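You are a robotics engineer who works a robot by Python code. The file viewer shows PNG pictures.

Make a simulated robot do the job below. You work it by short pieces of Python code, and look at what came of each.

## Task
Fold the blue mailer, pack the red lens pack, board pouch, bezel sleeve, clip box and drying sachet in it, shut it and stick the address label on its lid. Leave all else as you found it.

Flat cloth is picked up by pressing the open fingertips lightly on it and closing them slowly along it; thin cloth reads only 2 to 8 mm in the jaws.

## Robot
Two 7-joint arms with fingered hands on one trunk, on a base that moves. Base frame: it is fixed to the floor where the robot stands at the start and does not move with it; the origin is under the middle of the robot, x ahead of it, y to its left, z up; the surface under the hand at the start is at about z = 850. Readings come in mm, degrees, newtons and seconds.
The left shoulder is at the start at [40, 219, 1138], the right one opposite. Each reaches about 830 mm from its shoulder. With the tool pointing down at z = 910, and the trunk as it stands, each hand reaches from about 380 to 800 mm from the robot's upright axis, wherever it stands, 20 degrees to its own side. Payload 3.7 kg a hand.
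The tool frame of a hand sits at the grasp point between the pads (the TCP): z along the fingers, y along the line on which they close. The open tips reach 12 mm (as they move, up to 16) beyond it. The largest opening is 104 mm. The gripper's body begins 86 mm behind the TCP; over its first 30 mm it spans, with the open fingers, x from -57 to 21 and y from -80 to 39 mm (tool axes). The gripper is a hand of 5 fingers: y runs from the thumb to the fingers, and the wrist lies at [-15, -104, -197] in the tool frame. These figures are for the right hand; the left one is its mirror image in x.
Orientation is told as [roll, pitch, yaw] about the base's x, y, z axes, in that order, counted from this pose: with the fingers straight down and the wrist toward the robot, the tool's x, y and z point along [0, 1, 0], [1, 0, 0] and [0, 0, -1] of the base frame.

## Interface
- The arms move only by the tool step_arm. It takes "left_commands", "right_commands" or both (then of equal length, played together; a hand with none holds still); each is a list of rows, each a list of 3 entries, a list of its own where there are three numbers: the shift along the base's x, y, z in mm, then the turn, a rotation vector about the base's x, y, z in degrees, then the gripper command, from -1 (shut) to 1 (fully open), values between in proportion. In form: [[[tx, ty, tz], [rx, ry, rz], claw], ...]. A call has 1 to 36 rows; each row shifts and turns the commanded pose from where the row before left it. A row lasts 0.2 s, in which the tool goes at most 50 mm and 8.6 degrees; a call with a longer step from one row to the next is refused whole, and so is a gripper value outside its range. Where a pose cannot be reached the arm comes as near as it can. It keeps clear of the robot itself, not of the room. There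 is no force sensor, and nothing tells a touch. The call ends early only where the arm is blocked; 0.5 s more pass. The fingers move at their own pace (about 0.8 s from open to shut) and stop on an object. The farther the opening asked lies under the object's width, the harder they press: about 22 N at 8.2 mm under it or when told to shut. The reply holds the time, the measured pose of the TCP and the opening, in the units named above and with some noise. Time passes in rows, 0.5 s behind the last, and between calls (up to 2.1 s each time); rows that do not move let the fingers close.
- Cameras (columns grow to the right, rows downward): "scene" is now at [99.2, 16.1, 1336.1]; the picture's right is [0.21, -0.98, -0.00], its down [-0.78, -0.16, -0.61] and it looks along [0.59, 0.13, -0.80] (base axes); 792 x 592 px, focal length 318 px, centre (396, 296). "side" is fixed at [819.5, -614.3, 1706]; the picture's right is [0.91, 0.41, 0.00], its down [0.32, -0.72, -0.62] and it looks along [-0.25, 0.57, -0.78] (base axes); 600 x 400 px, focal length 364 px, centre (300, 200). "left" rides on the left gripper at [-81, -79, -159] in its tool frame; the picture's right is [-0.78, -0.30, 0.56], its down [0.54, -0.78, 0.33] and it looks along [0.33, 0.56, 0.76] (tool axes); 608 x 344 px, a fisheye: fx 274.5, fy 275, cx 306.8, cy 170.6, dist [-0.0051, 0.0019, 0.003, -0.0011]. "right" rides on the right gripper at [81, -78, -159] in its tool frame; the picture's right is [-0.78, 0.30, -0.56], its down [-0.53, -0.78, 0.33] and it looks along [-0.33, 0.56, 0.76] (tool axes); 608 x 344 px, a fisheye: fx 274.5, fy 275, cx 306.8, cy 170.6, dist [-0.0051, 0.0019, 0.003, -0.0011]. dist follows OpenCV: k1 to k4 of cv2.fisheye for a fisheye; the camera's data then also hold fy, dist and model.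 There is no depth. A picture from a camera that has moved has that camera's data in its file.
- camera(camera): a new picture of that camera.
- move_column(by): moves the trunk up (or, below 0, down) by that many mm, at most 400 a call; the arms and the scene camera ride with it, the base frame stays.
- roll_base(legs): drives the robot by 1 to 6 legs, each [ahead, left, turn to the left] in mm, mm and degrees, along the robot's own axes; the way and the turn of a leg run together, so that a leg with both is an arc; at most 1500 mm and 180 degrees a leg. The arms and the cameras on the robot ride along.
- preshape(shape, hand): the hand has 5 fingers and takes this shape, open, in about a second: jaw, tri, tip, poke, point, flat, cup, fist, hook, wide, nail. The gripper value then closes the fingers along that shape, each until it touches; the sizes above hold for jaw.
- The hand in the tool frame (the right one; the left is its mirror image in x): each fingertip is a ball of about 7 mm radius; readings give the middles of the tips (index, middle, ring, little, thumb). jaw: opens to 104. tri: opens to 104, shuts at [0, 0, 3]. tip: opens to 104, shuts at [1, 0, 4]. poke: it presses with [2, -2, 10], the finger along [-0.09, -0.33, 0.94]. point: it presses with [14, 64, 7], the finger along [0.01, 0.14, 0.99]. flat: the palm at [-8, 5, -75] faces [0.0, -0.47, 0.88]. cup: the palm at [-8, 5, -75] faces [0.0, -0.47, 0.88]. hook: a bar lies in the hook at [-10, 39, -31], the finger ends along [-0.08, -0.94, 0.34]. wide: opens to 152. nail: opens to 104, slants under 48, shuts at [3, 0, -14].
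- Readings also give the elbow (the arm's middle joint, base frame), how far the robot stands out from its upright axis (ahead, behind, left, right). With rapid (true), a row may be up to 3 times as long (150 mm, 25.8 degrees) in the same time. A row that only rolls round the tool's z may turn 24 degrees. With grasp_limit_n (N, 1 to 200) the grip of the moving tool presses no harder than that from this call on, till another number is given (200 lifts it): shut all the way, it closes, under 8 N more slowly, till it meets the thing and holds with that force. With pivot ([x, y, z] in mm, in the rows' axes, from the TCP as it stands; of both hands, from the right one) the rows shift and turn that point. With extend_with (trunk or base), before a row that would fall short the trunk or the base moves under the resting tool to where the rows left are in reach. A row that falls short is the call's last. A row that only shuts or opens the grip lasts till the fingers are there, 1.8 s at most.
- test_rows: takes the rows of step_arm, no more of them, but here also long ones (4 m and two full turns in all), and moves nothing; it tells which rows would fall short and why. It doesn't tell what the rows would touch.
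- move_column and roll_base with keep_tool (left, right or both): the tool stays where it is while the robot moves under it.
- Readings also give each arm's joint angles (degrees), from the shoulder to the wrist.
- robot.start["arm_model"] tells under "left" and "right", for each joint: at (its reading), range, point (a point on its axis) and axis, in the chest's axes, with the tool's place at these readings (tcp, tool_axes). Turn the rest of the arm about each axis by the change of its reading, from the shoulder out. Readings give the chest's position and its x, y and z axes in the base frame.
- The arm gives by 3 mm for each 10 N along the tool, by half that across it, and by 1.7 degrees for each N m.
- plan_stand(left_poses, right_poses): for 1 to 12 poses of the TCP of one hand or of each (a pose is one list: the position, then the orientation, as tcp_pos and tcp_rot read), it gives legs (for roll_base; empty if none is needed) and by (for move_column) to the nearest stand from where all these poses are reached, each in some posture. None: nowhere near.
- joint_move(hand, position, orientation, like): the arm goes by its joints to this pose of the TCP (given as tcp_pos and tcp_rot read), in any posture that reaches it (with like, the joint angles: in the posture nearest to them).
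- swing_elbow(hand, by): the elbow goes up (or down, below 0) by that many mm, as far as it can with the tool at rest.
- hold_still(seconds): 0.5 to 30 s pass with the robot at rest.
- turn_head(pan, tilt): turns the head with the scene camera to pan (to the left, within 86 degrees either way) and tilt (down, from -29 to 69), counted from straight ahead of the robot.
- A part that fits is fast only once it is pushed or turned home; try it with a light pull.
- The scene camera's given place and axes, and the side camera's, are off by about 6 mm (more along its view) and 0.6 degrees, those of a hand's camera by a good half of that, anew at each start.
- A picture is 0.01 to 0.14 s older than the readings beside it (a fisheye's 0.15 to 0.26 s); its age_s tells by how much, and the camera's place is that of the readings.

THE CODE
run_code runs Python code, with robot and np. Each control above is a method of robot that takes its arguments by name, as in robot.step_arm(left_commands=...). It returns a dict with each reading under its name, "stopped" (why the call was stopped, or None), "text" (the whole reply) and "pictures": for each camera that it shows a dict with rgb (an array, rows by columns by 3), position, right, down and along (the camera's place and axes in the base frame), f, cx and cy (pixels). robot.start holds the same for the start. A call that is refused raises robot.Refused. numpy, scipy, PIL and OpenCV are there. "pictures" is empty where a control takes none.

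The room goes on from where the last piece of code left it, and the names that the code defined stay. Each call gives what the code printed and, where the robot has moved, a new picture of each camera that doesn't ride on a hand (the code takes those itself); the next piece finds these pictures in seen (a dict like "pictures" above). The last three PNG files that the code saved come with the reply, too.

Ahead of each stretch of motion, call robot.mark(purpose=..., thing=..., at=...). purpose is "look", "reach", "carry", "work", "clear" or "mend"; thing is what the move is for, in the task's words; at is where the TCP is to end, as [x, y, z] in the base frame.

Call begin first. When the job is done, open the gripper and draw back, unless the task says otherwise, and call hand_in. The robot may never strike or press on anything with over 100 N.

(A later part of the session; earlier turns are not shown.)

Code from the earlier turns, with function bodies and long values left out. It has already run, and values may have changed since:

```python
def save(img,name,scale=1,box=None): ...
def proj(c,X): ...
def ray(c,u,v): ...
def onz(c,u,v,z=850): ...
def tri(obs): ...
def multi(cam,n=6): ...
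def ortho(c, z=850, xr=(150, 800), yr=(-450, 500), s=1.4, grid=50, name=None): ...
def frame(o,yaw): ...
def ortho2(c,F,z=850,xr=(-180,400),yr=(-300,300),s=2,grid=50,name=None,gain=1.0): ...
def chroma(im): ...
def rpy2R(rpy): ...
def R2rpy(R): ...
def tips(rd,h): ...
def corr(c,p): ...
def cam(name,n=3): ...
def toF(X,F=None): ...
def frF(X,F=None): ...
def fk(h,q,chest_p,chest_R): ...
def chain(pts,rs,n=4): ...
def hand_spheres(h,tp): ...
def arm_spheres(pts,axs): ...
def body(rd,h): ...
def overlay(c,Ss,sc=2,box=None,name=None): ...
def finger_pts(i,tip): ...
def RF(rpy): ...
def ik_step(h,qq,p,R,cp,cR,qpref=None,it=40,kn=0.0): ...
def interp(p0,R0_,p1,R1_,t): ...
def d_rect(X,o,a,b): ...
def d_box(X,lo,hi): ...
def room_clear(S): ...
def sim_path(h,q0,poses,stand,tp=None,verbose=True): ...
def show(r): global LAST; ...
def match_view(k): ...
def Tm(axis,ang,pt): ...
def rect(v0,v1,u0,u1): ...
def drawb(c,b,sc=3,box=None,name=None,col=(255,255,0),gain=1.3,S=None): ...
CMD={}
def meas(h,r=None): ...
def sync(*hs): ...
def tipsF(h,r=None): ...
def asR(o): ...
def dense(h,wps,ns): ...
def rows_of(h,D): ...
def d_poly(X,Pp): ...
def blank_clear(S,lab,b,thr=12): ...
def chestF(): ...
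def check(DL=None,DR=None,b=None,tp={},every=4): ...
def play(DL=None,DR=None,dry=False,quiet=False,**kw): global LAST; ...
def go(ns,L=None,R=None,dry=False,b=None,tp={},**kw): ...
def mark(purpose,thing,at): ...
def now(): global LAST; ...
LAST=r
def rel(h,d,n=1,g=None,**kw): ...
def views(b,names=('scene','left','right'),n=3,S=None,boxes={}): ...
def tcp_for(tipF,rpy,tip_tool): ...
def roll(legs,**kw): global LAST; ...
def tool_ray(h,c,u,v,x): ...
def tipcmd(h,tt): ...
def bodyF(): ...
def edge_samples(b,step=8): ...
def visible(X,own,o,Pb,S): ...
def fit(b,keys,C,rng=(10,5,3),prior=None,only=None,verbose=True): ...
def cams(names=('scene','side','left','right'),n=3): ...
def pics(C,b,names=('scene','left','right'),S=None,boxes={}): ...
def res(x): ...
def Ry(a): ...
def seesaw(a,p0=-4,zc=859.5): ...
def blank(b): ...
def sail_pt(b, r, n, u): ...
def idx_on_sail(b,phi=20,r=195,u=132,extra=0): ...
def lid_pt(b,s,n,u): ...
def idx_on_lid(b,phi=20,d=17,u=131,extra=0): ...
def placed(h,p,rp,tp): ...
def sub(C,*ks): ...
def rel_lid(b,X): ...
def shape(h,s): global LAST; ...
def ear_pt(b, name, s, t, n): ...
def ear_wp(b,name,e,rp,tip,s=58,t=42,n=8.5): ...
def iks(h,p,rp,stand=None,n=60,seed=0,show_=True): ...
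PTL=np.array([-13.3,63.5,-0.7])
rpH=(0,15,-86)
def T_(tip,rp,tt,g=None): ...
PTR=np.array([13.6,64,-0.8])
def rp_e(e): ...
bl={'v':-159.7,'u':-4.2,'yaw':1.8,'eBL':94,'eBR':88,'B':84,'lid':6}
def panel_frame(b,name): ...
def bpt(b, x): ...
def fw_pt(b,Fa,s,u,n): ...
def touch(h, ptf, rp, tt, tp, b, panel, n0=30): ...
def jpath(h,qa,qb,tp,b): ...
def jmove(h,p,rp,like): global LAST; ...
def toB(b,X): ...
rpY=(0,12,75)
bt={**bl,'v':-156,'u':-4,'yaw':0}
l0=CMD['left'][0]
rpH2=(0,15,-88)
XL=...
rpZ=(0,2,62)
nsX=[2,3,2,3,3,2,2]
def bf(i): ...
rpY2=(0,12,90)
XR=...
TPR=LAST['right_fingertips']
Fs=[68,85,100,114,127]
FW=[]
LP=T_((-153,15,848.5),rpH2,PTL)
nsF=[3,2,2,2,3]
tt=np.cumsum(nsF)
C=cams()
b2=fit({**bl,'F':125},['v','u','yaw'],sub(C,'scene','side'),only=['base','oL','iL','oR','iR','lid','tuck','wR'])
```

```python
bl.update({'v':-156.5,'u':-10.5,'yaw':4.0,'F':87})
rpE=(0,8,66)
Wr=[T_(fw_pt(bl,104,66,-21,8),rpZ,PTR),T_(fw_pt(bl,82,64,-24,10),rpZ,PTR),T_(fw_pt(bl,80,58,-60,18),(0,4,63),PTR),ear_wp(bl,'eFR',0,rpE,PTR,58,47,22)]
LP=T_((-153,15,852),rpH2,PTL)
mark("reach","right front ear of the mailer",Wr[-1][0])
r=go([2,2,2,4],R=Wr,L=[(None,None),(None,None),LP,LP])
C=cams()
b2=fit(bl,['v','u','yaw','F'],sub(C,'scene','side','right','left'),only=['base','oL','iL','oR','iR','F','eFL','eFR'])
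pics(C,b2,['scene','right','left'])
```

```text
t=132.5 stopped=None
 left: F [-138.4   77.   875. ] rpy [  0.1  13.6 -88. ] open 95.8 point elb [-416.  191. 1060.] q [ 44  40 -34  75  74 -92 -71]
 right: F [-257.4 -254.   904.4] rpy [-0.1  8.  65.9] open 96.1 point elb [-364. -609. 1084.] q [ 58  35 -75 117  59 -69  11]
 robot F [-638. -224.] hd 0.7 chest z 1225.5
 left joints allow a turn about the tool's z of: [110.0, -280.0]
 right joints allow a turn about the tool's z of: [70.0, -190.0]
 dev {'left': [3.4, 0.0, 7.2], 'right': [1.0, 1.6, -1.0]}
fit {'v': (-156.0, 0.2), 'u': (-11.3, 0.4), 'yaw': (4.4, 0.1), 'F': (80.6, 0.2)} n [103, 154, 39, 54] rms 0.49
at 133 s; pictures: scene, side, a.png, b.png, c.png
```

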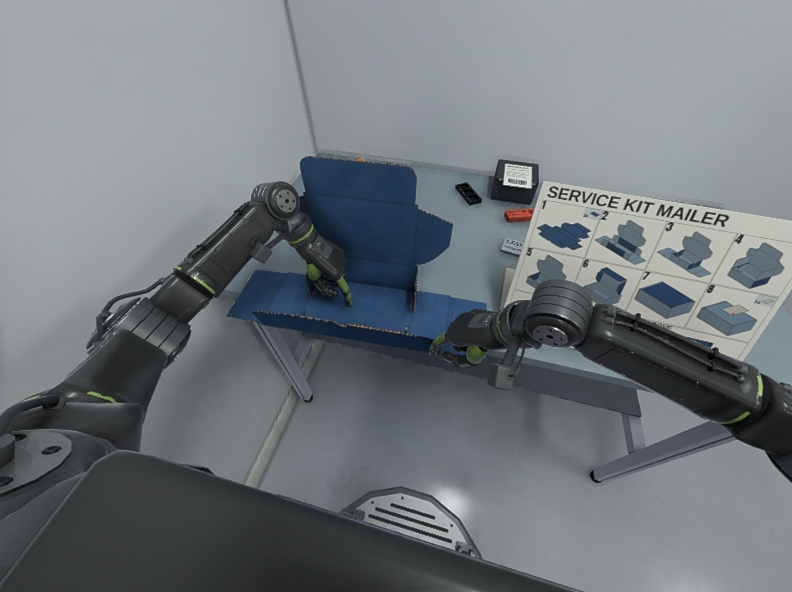

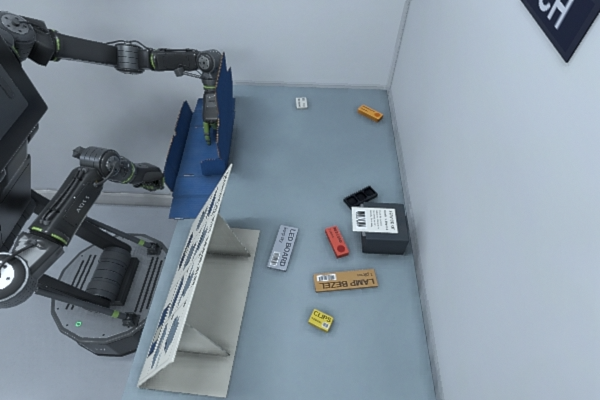

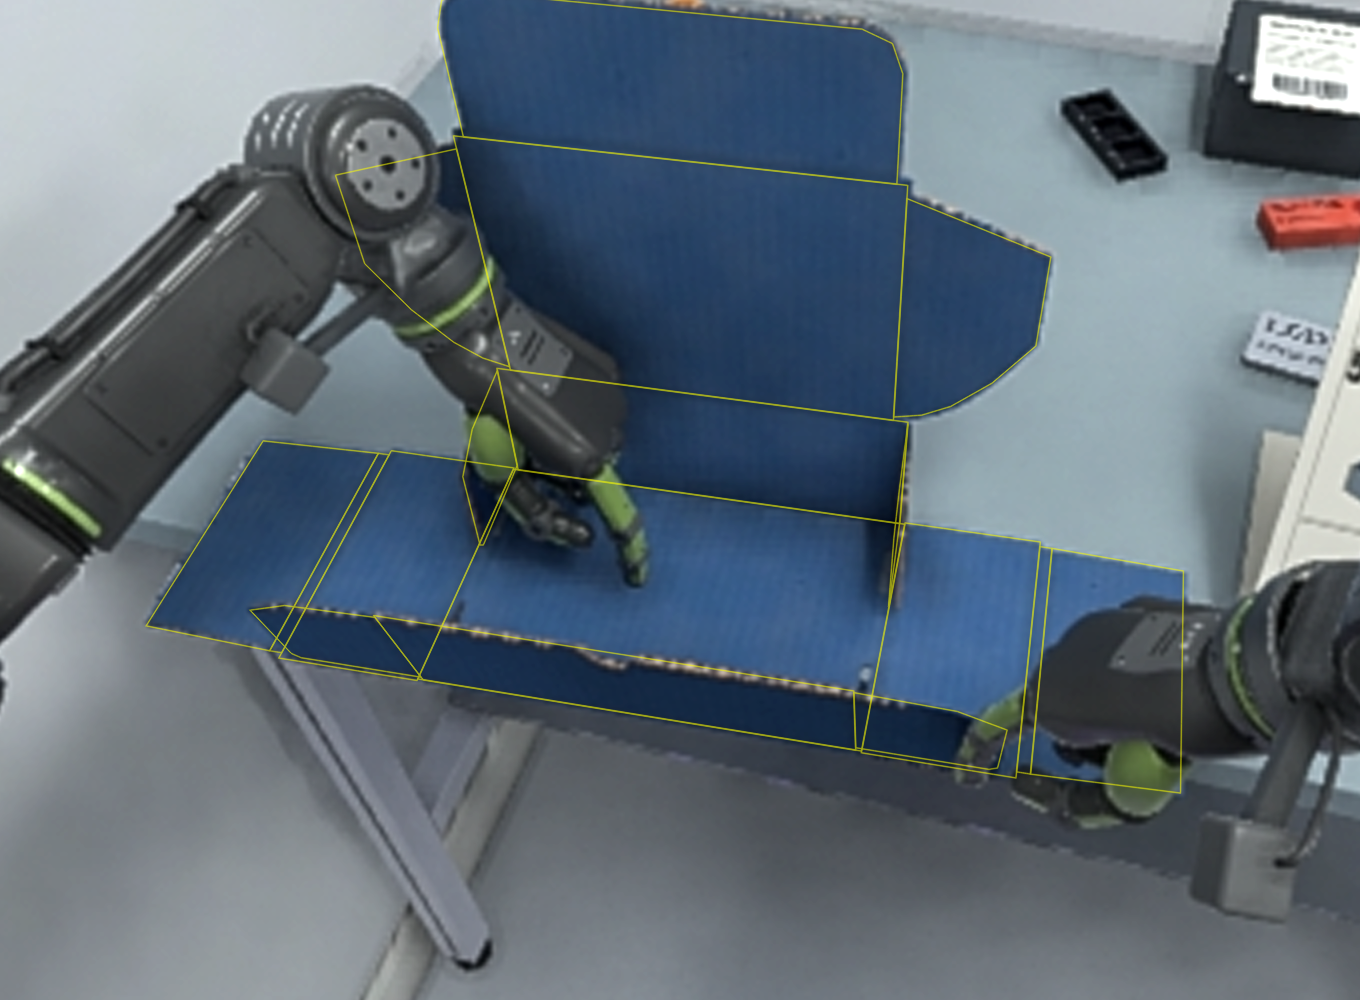

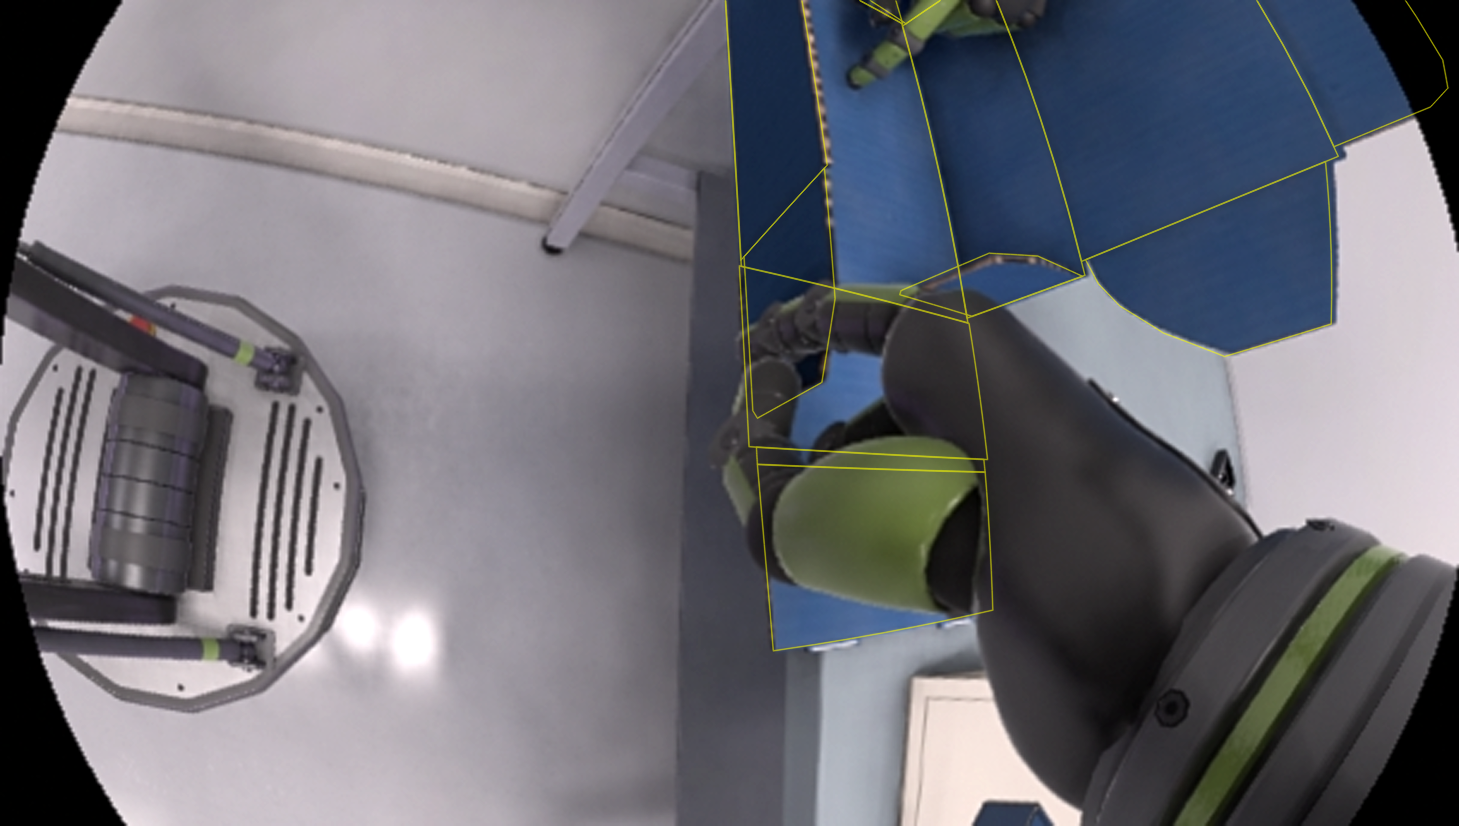

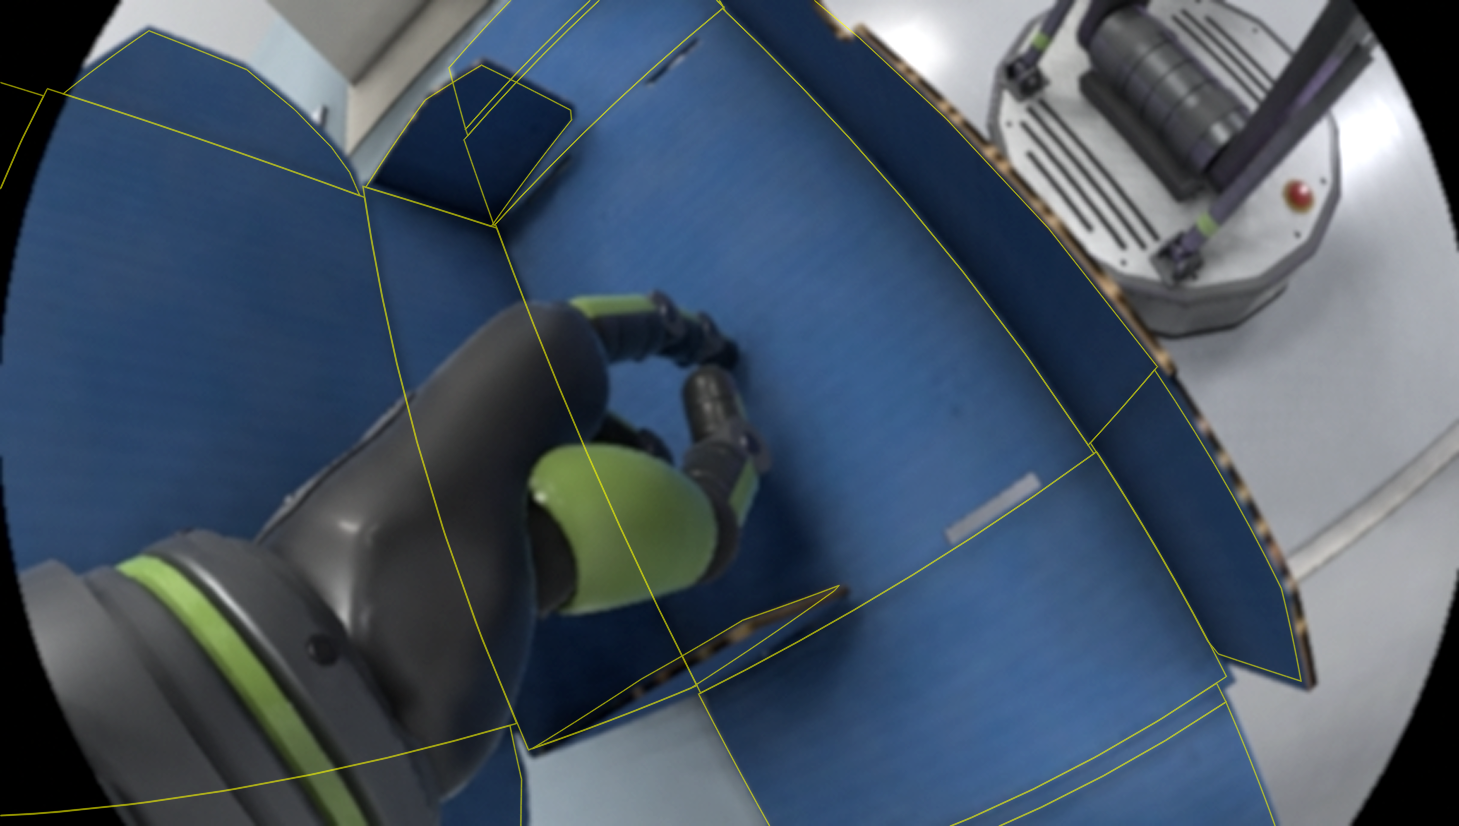

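```python
bl.update({'v':-156.0,'u':-11.0,'yaw':4.3,'F':81})
Wa=[T_(fw_pt(bl,81,64,-60,17),(0,4,63),PTR),T_(fw_pt(bl,83,66,-30,10),rpZ,PTR)]+[T_(fw_pt(bl,Fa,66,-28,8),rpZ,PTR) for Fa in (100,117,133)]
LP2=T_((-153,15,849),rpH2,PTL)
mark("mend","front wall of the mailer, which sprang back short of square",Wa[-1][0])
r=go([3,2,2,2,3],R=Wa,L=[(None,None),LP2,LP2,LP2,LP2])
C=cams()
b2=fit({**bl,'F':132},['v','u','yaw'],sub(C,'scene','side'),only=['base','oL','iL','oR','iR','lid','tuck','wR'])
pics(C,b2,['right','left'])
print('R tip',toB(b2,tipsF('right')[0]).round(1))
```

```text
t=135.4 stopped=None
 left: F [-138.3   76.6  874.6] rpy [  0.2  13.  -88.1] open 95.8 point elb [-412.  187. 1058.] q [ 44  40 -34  75  74 -92 -72]
 right: F [-211.8 -103.5  908.2] rpy [ 0.2  2.  62.6] open 0.0 point elb [-317. -479. 1071.] q [ 60  10 -76  94  51 -66  17]
 robot F [-638. -224.] hd 0.7 chest z 1225.4
 left joints allow a turn about the tool's z of: [110.0, -140.0]
 right joints allow a turn about the tool's z of: [120.0, -100.0]
 dev {'left': [3.5, -0.3, 9.8], 'right': [-2.6, 1.1, 1.5]}
fit {'v': (-155.4, 0.3), 'u': (-11.3, 0.4), 'yaw': (4.1, 0.1)} n [110, 202] rms 0.46
R tip [-42.4 -27.4  54.6]
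at 135 s; pictures: scene, side, a.png, b.png
```

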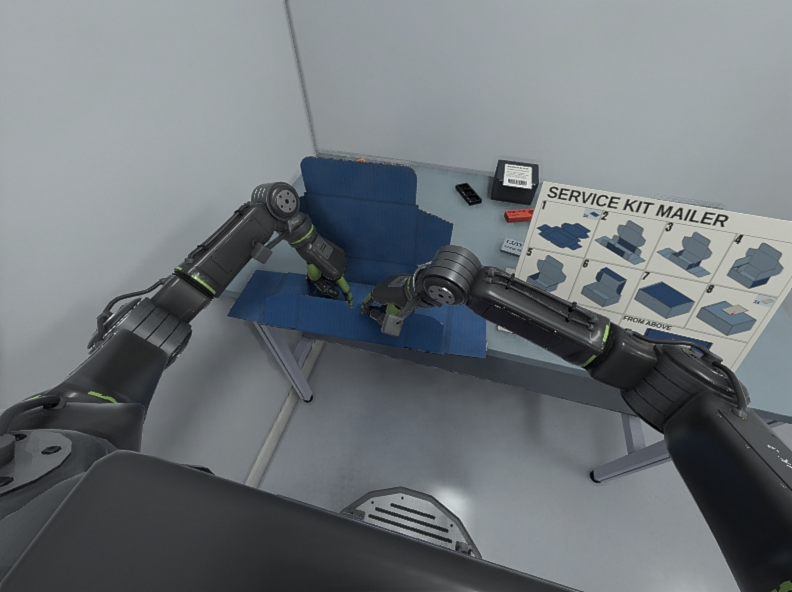

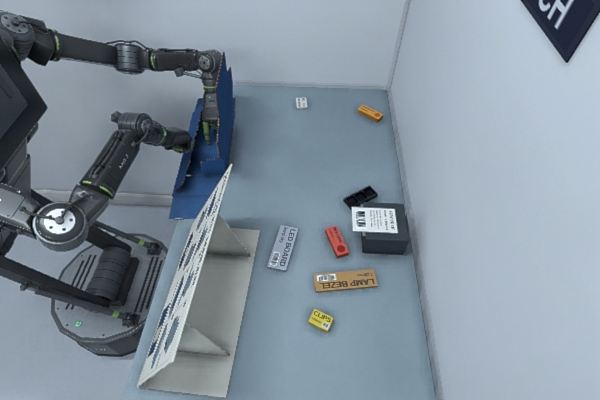

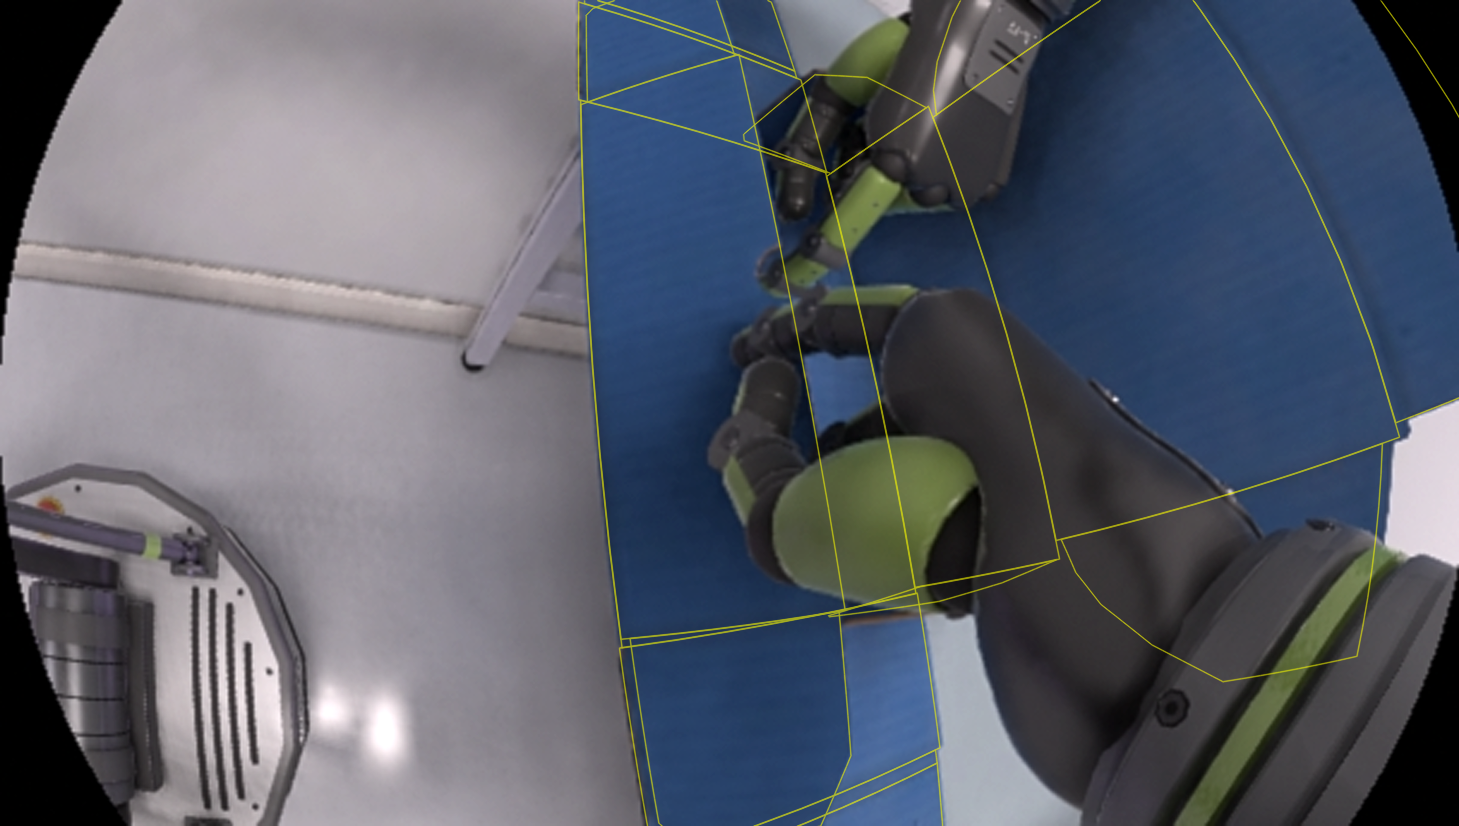

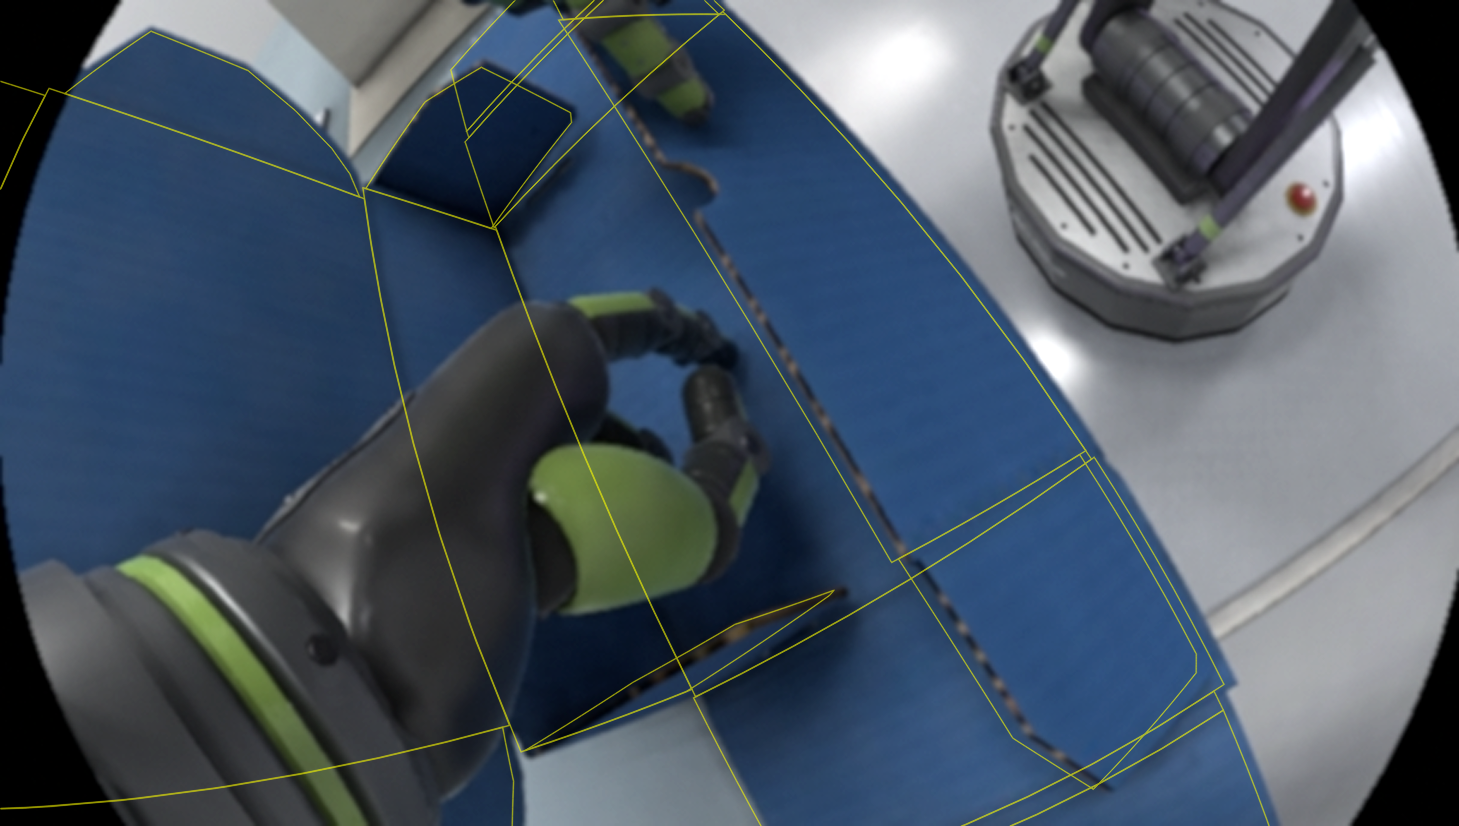

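```python
bl.update({'v':-155.8,'u':-11.2,'yaw':4.2,'F':87})
Wr=[T_(fw_pt(bl,110,66,-28,8),rpZ,PTR),T_(fw_pt(bl,86,64,-32,10),rpZ,PTR),T_(fw_pt(bl,84,58,-66,18),(0,4,63),PTR),ear_wp(bl,'eFR',0,rpE,PTR,58,47,18)]
mark("reach","right front ear of the mailer",Wr[-1][0])
r=go([2,2,2,4],R=Wr,L=[(None,None),(None,None),LP,LP])
C=cams()
b2=fit(bl,['v','u','yaw','F'],sub(C,'scene','side','right','left'),only=['base','oL','iL','oR','iR','F','eFL','eFR'])
pics(C,b2,['right'])
bl.update(b2)
es=[0,20,45,70,95,113,129]
W1=[ear_wp(bl,'eFR',e,(0,8,66+14*e/129),PTR,58,47,8.3) for e in es]
ns=[1,2,2,2,2,2,3]; tt=np.cumsum(ns)
go(ns,R=W1,dry=True,b=lambda i:{**bl,'eFR':float(np.interp(i+1,tt,es))})
```

```text
t=138.0 stopped=None
 left: F [-138.4   75.4  873.4] rpy [  0.1  13.5 -88.1] open 95.8 point elb [-413.  190. 1055.] q [ 44  40 -34  75  74 -92 -71]
 right: F [-255.  -254.9  905.3] rpy [ 0.1  8.2 66.2] open 0.0 point elb [-363. -609. 1088.] q [ 58  35 -74 116  60 -69  10]
 robot F [-638. -224.] hd 0.7 chest z 1225.2
 left joints allow a turn about the tool's z of: [110.0, -280.0]
 right joints allow a turn about the tool's z of: [140.0, -190.0]
 dev {'left': [3.5, -1.5, 5.6], 'right': [-1.9, 1.5, -0.3]}
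fit {'v': (-156.3, 0.2), 'u': (-10.9, 0.3), 'yaw': (4.5, 0.1), 'F': (88.6, 0.2)} n [97, 164, 38, 54] rms 0.48
  row 0 right {'eFR': (-1, 'f0')}
  row 4 right {'eFR': (1, 'f0')}
  row 8 right {'eFR': (1, 'f0')}
  row 12 right {'eFR': (0, 'f0'), 'eBR': (12, 'f2')}
  row 13 right {'eFR': (1, 'f0'), 'eBR': (12, 'f2')}
 check {} {'left': [44, 39, -35, 75, 72, -92, -71], 'right': [65, 15, -75, 84, 73, -67, -16]}
 max step {'right_commands': (14, np.float64(1.4))}
 test: ['every row is in reach']
at 138 s; pictures: scene, side, a.png
```

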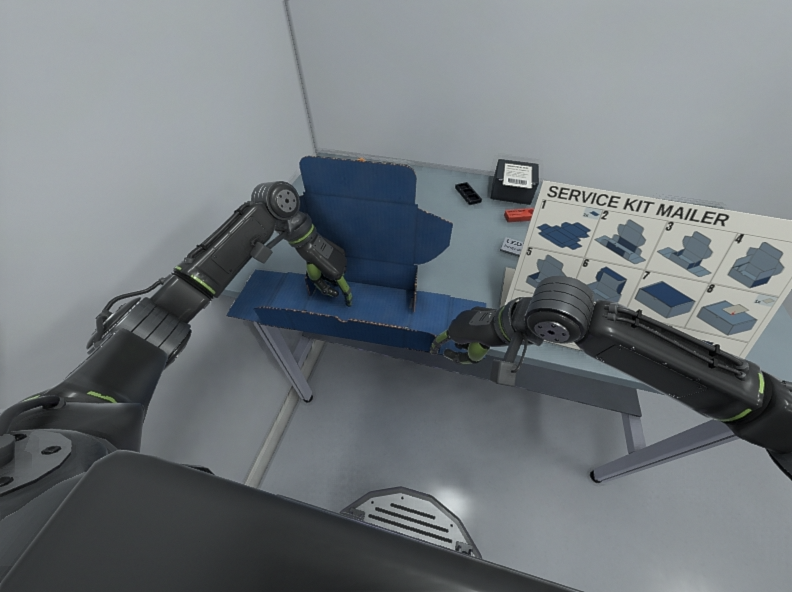

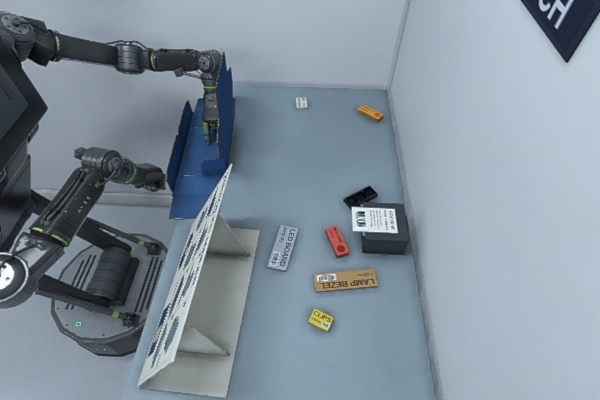

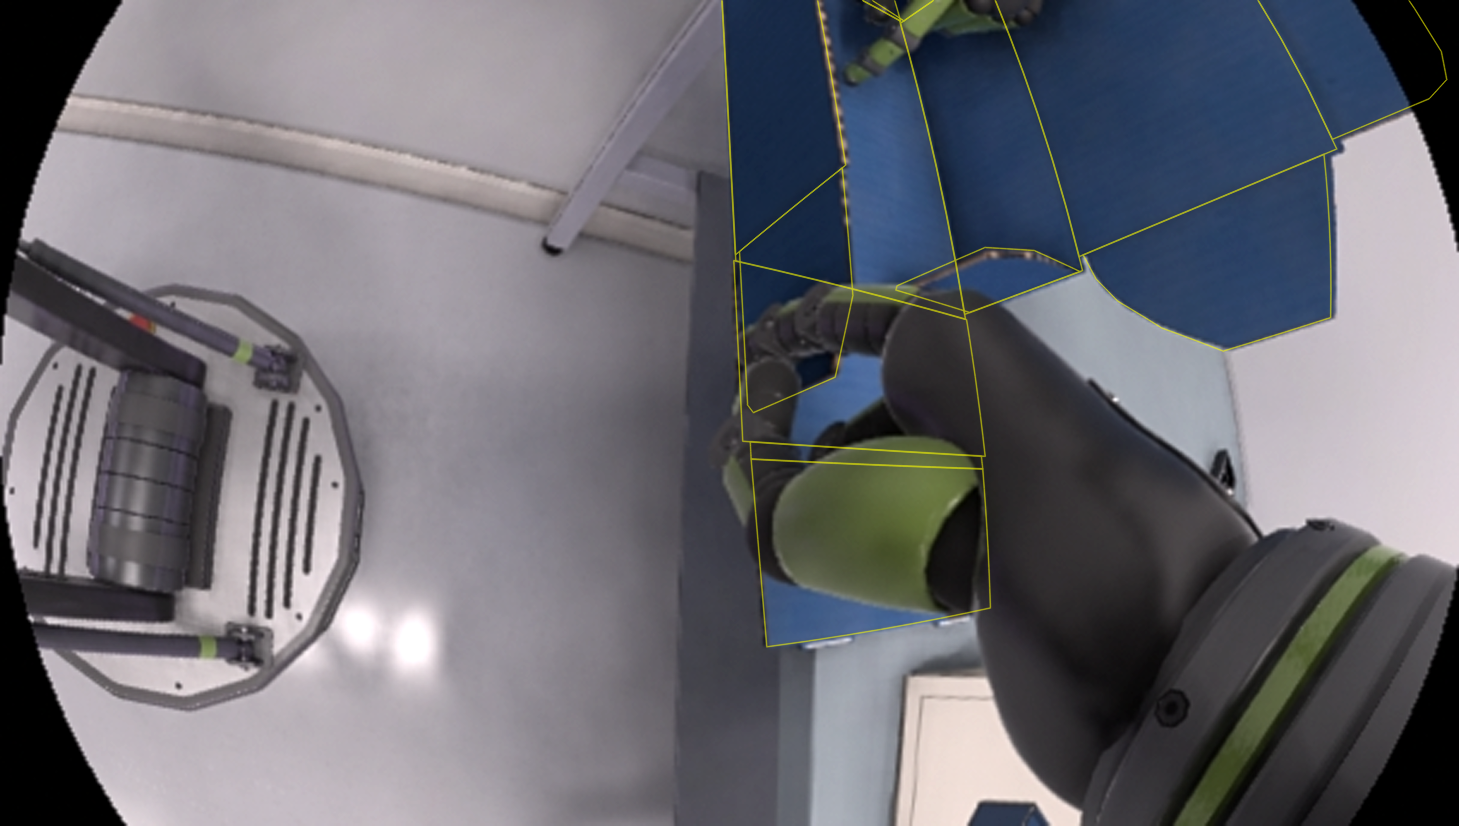

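```python
W1=[ear_wp(bl,'eFR',e,(0,8,66+14*e/129),PTR,58,42+5*e/129,8.3) for e in es]
mark("work","right front ear of the mailer",W1[-1][0])
r=go(ns,R=W1)
C=cams()
b2=fit({**bl,'eFR':128},['v','u','yaw','F'],sub(C,'scene','side','right','left'),only=['base','oL','iL','oR','iR','F','eFL'])
pics(C,b2,['right','left'])
```

```text
t=141.5 stopped=None
 left: F [-138.5   76.2  873.9] rpy [  0.1  13.5 -88.1] open 95.8 point elb [-413.  191. 1055.] q [ 44  40 -34  75  74 -92 -71]
 right: F [-174.4 -164.9  908. ] rpy [-0.2  7.9 80. ] open 0.0 point elb [-309. -506. 1100.] q [ 65  15 -75  85  72 -67 -15]
 robot F [-638. -224.] hd 0.7 chest z 1224.9
 right joints allow a turn about the tool's z of: [160.0, -80.0]
 dev {'left': [3.4, -0.7, 6.1], 'right': [-0.0, -0.3, 0.2]}
fit {'v': (-154.5, 0.2), 'u': (-10.3, 0.2), 'yaw': (4.6, 0.1), 'F': (86.7, 0.2)} n [96, 134, 92, 46] rms 0.64
at 141 s; pictures: scene, side, a.png, b.png
```

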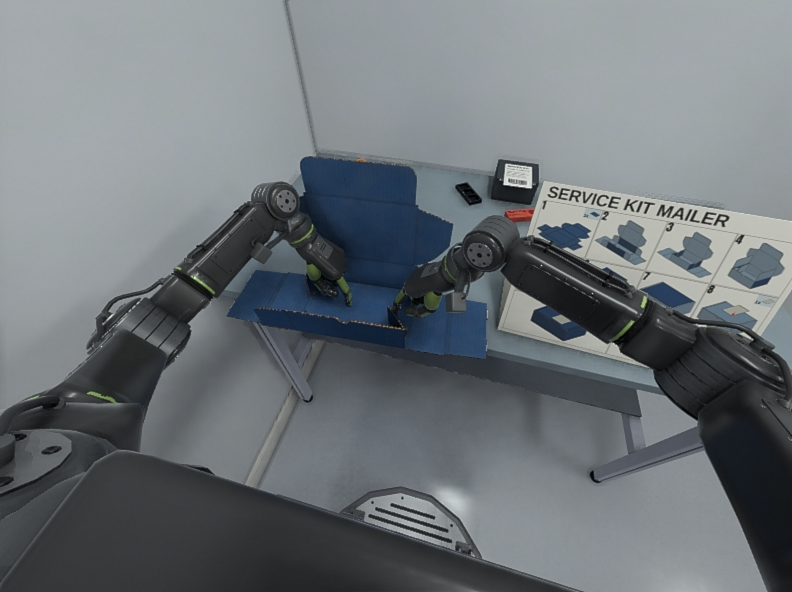

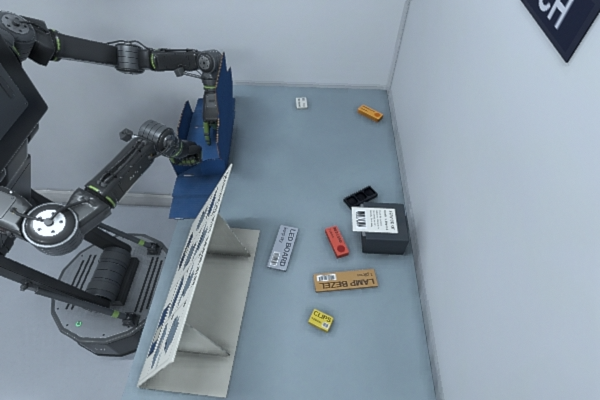

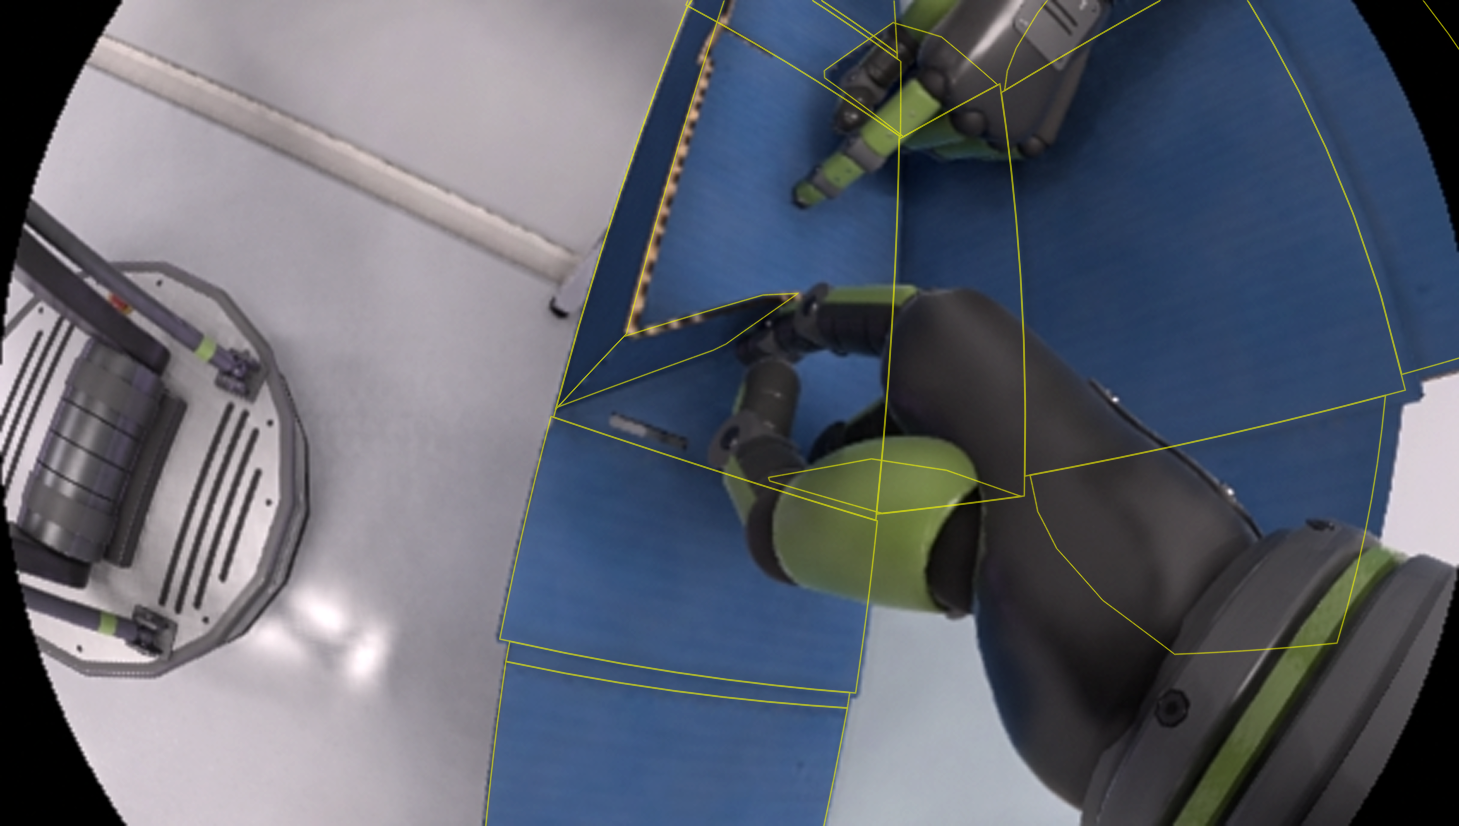

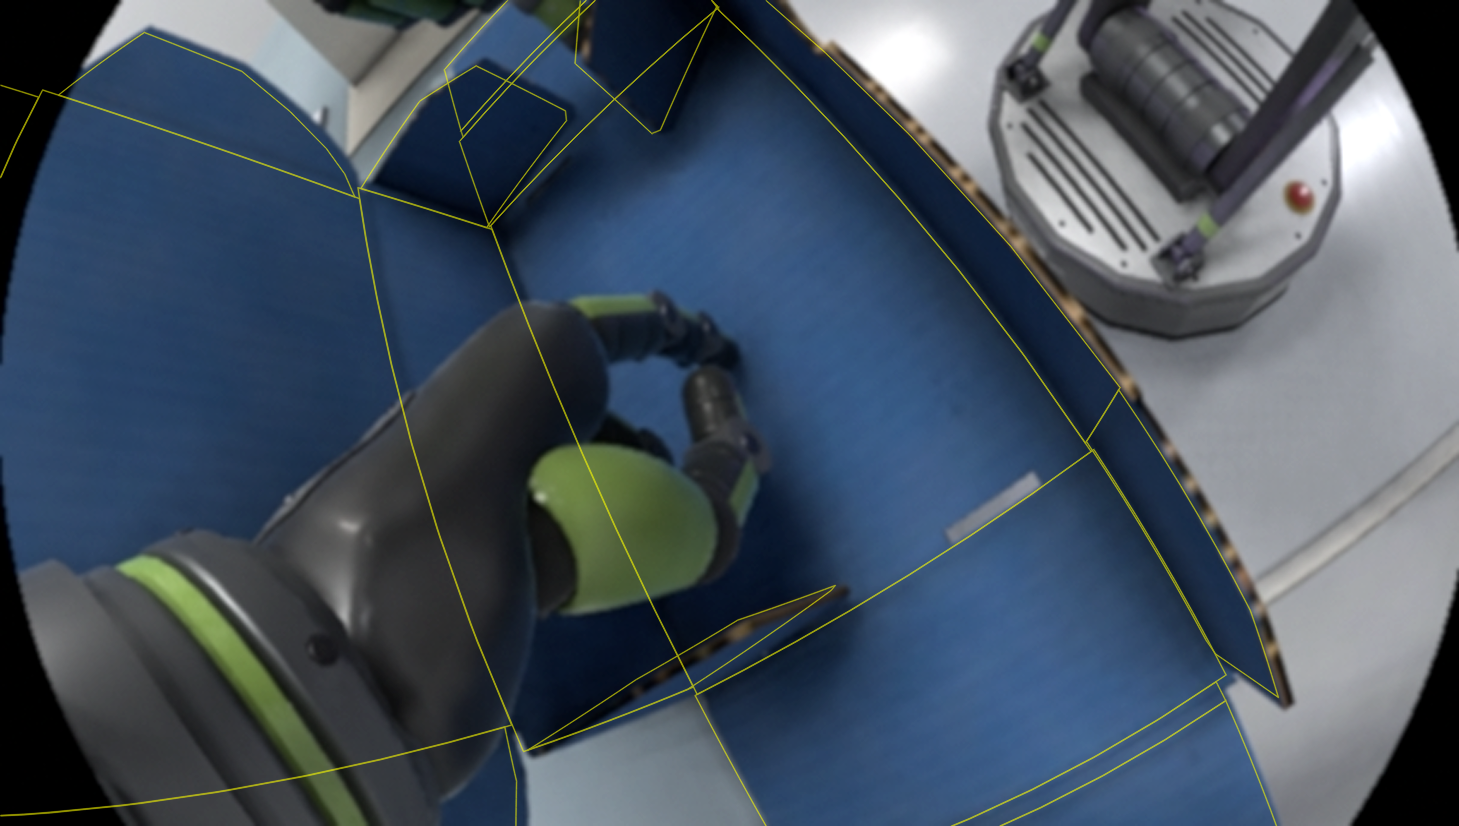

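```python
bl.update({'v':-155.5,'u':-10.8,'yaw':4.5,'F':88,'eFR':87})
JO=np.array([[6,59,3],[-11,59,4],[-28,60,0],[-43,57,-19],[0,-60,2]],float); JS=np.array([[6,7,4],[-11,7,4],[-27,8,0],[-42,10,-12],[0,-8,3]],float)
def jaw(h):
    def f(g):
        a=(g+1)/2; t=JS*(1-a)+JO*a; t[:,2]+=4*a*(1-a)*1.2
        if h=='left': t=t*np.array([-1,1,1])
        return t
    return f
def side_pt(b,sg,o,ph,where,r,n,v):
    d=lambda a:np.array([0,sg*np.cos(np.radians(a)),np.sin(np.radians(a))]); N=lambda a:np.array([0,sg*np.sin(np.radians(a)),-np.cos(np.radians(a))])
    c=np.array([v,sg*120,0.])
    if where=='o': return bpt(b,c+r*d(o)+n*N(o))
    return bpt(b,c+79*d(o)+7*d(o+ph/2)+r*d(o+ph)+n*N(o+ph))
def touch2(h,ptf,rp,tt,tp,b,panels,n0=40,nmin=8.3):
    B_=blank(b)
    for n in np.arange(n0,nmin-0.01,-0.5):
        p=tcp_for(ptf(n),rp,tt); S,lab=placed(h,p,rp,tp); d=np.min([d_poly(S[:,:3],B_[k])-S[:,3]-1 for k in panels],0)
        if d.min()<=0: break
    return p,n,lab[d.argmin()]
def side_plan(b,h,g0=0.15,verbose=True):
    sg=-1 if h=='right' else 1; X='R' if h=='right' else 'L'; J=jaw(h); W=[];St=[]
    for o,ph,wh,r_,v,yw,pt in ((0,0,'o',56,-62,12,-58),(15,0,'o',57,-62,18,-58),(32,0,'o',62,-60,34,-56),(50,0,'o',72,-54,51,-54),(66,5,'i',10,-45,64,-52),(80,20,'i',38,-30,74,-48),(90,35,'i',52,-18,83,-42),(90,62,'i',52,-12,90,-35)):
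        rp=(0,pt,-sg*yw+b['yaw']); bb={**b,'o'+X:o,'i'+X:ph}
        p,n,l=touch2(h,lambda n:side_pt(b,sg,o,ph,wh,r_,n,v),rp,J(g0)[0],J(g0),bb,['o'+X,'s'+X,'i'+X],40.3)
        W.append((p,rp,g0)); St.append((o,ph))
        if verbose: print(o,ph,p.round(1),n,l)
    for ph,zt in ((88,54),(112,48),(135,42),(158,35),(178,30)):
        f=toB(b,side_pt(b,sg,90,ph,'i',52,8.2,-12)); t=np.array([-12,sg*128.3,zt]); dd=f-t; w=np.hypot(dd[1],dd[2]); pt=-np.degrees(np.arctan2(dd[2],abs(dd[1]))); g=(w-15)/52-1
        rp=(0,pt,-sg*90+b['yaw']); p=tcp_for(bpt(b,f),rp,J(g)[0]); W.append((p,rp,g)); St.append((90,ph))
        if verbose: print(90,ph,p.round(1),'pitch',round(pt),'w',round(w),'g',round(g,2))
    return W,St
WS,StS=side_plan(bl,'right')
for (p,rp,g),(o,ph) in zip(WS,StS):
    S,lab=placed('right',p,rp,jaw('right')(g)); print(o,ph,blank_clear(S,lab,{**bl,'oR':o,'iR':ph},10),{k:round(v) for k,v in room_clear(S).items() if v<30})
```

```text
0 0 [-224.3 -203.5  788.3] 34.3 f1
15 0 [-222.4 -211.4  812.5] 25.799999999999997 f0
32 0 [-216.2 -219.5  837. ] 22.799999999999997 f1
50 0 [-204.9 -216.1  870.3] 14.299999999999997 f0
66 5 [-191.4 -206.3  910.7] 8.299999999999997 f0
80 20 [-174.5 -176.8  950.8] 8.299999999999997 f0
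90 35 [-161.3 -137.5  963.3] 8.299999999999997 f0
90 62 [-153.  -118.4  951.3] 8.799999999999997 f1
90 88 [-153.8 -108.8  929.7] pitch -32 w 76 g 0.18
90 112 [-153.9 -107.7  915.6] pitch -19 w 69 g 0.04
90 135 [-153.6 -110.8  902.6] pitch -9 w 58 g -0.17
90 158 [-153.1 -117.6  891.3] pitch 0 w 42 g -0.48
90 178 [-152.5 -125.6  884.5] pitch 6 w 25 g -0.8
0 0 {'oR': (0, 'f1'), 'sR': (3, 'f1'), 'iR': (1, 'f2')} {'table': 9}
15 0 {'oR': (0, 'f0'), 'sR': (0, 'f1'), 'iR': (0, 'f2')} {'table': 5}
32 0 {'oR': (1, 'f0'), 'sR': (2, 'f0'), 'iR': (0, 'f1')} {'table': 10}
50 0 {'oR': (4, 'f0'), 'sR': (3, 'f0'), 'iR': (0, 'f0')} {'table': 28}
66 5 {'sR': (4, 'f0'), 'iR': (0, 'f0')} {'table': 26}
80 20 {'iR': (0, 'f0')} {}
90 35 {'iR': (0, 'f0')} {}
90 62 {'oR': (7, 'f4'), 'sR': (8, 'f4'), 'iR': (0, 'f1')} {}
90 88 {'eFR': (-1, 'f4'), 'eBR': (9, 'f4'), 'oR': (0, 'f4'), 'iR': (-1, 'f1')} {}
90 112 {'eFR': (-1, 'f4'), 'eBR': (8, 'f4'), 'oR': (0, 'f4'), 'iR': (-1, 'f1')} {}
90 135 {'eFR': (-1, 'f4'), 'eBR': (8, 'f4'), 'oR': (-1, 'f4'), 'iR': (-1, 'f1')} {}
90 158 {'eFR': (-1, 'f4'), 'eBR': (7, 'f4'), 'oR': (-1, 'f4'), 'iR': (0, 'f1')} {'table': 28}
90 178 {'eFR': (-2, 'f4'), 'eBR': (6, 'f4'), 'oR': (-1, 'f4'), 'sR': (10, 'f4'), 'iR': (0, 'f1')} {'table': 21}
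at 141 s; pictures: none, as the robot has not moved
```

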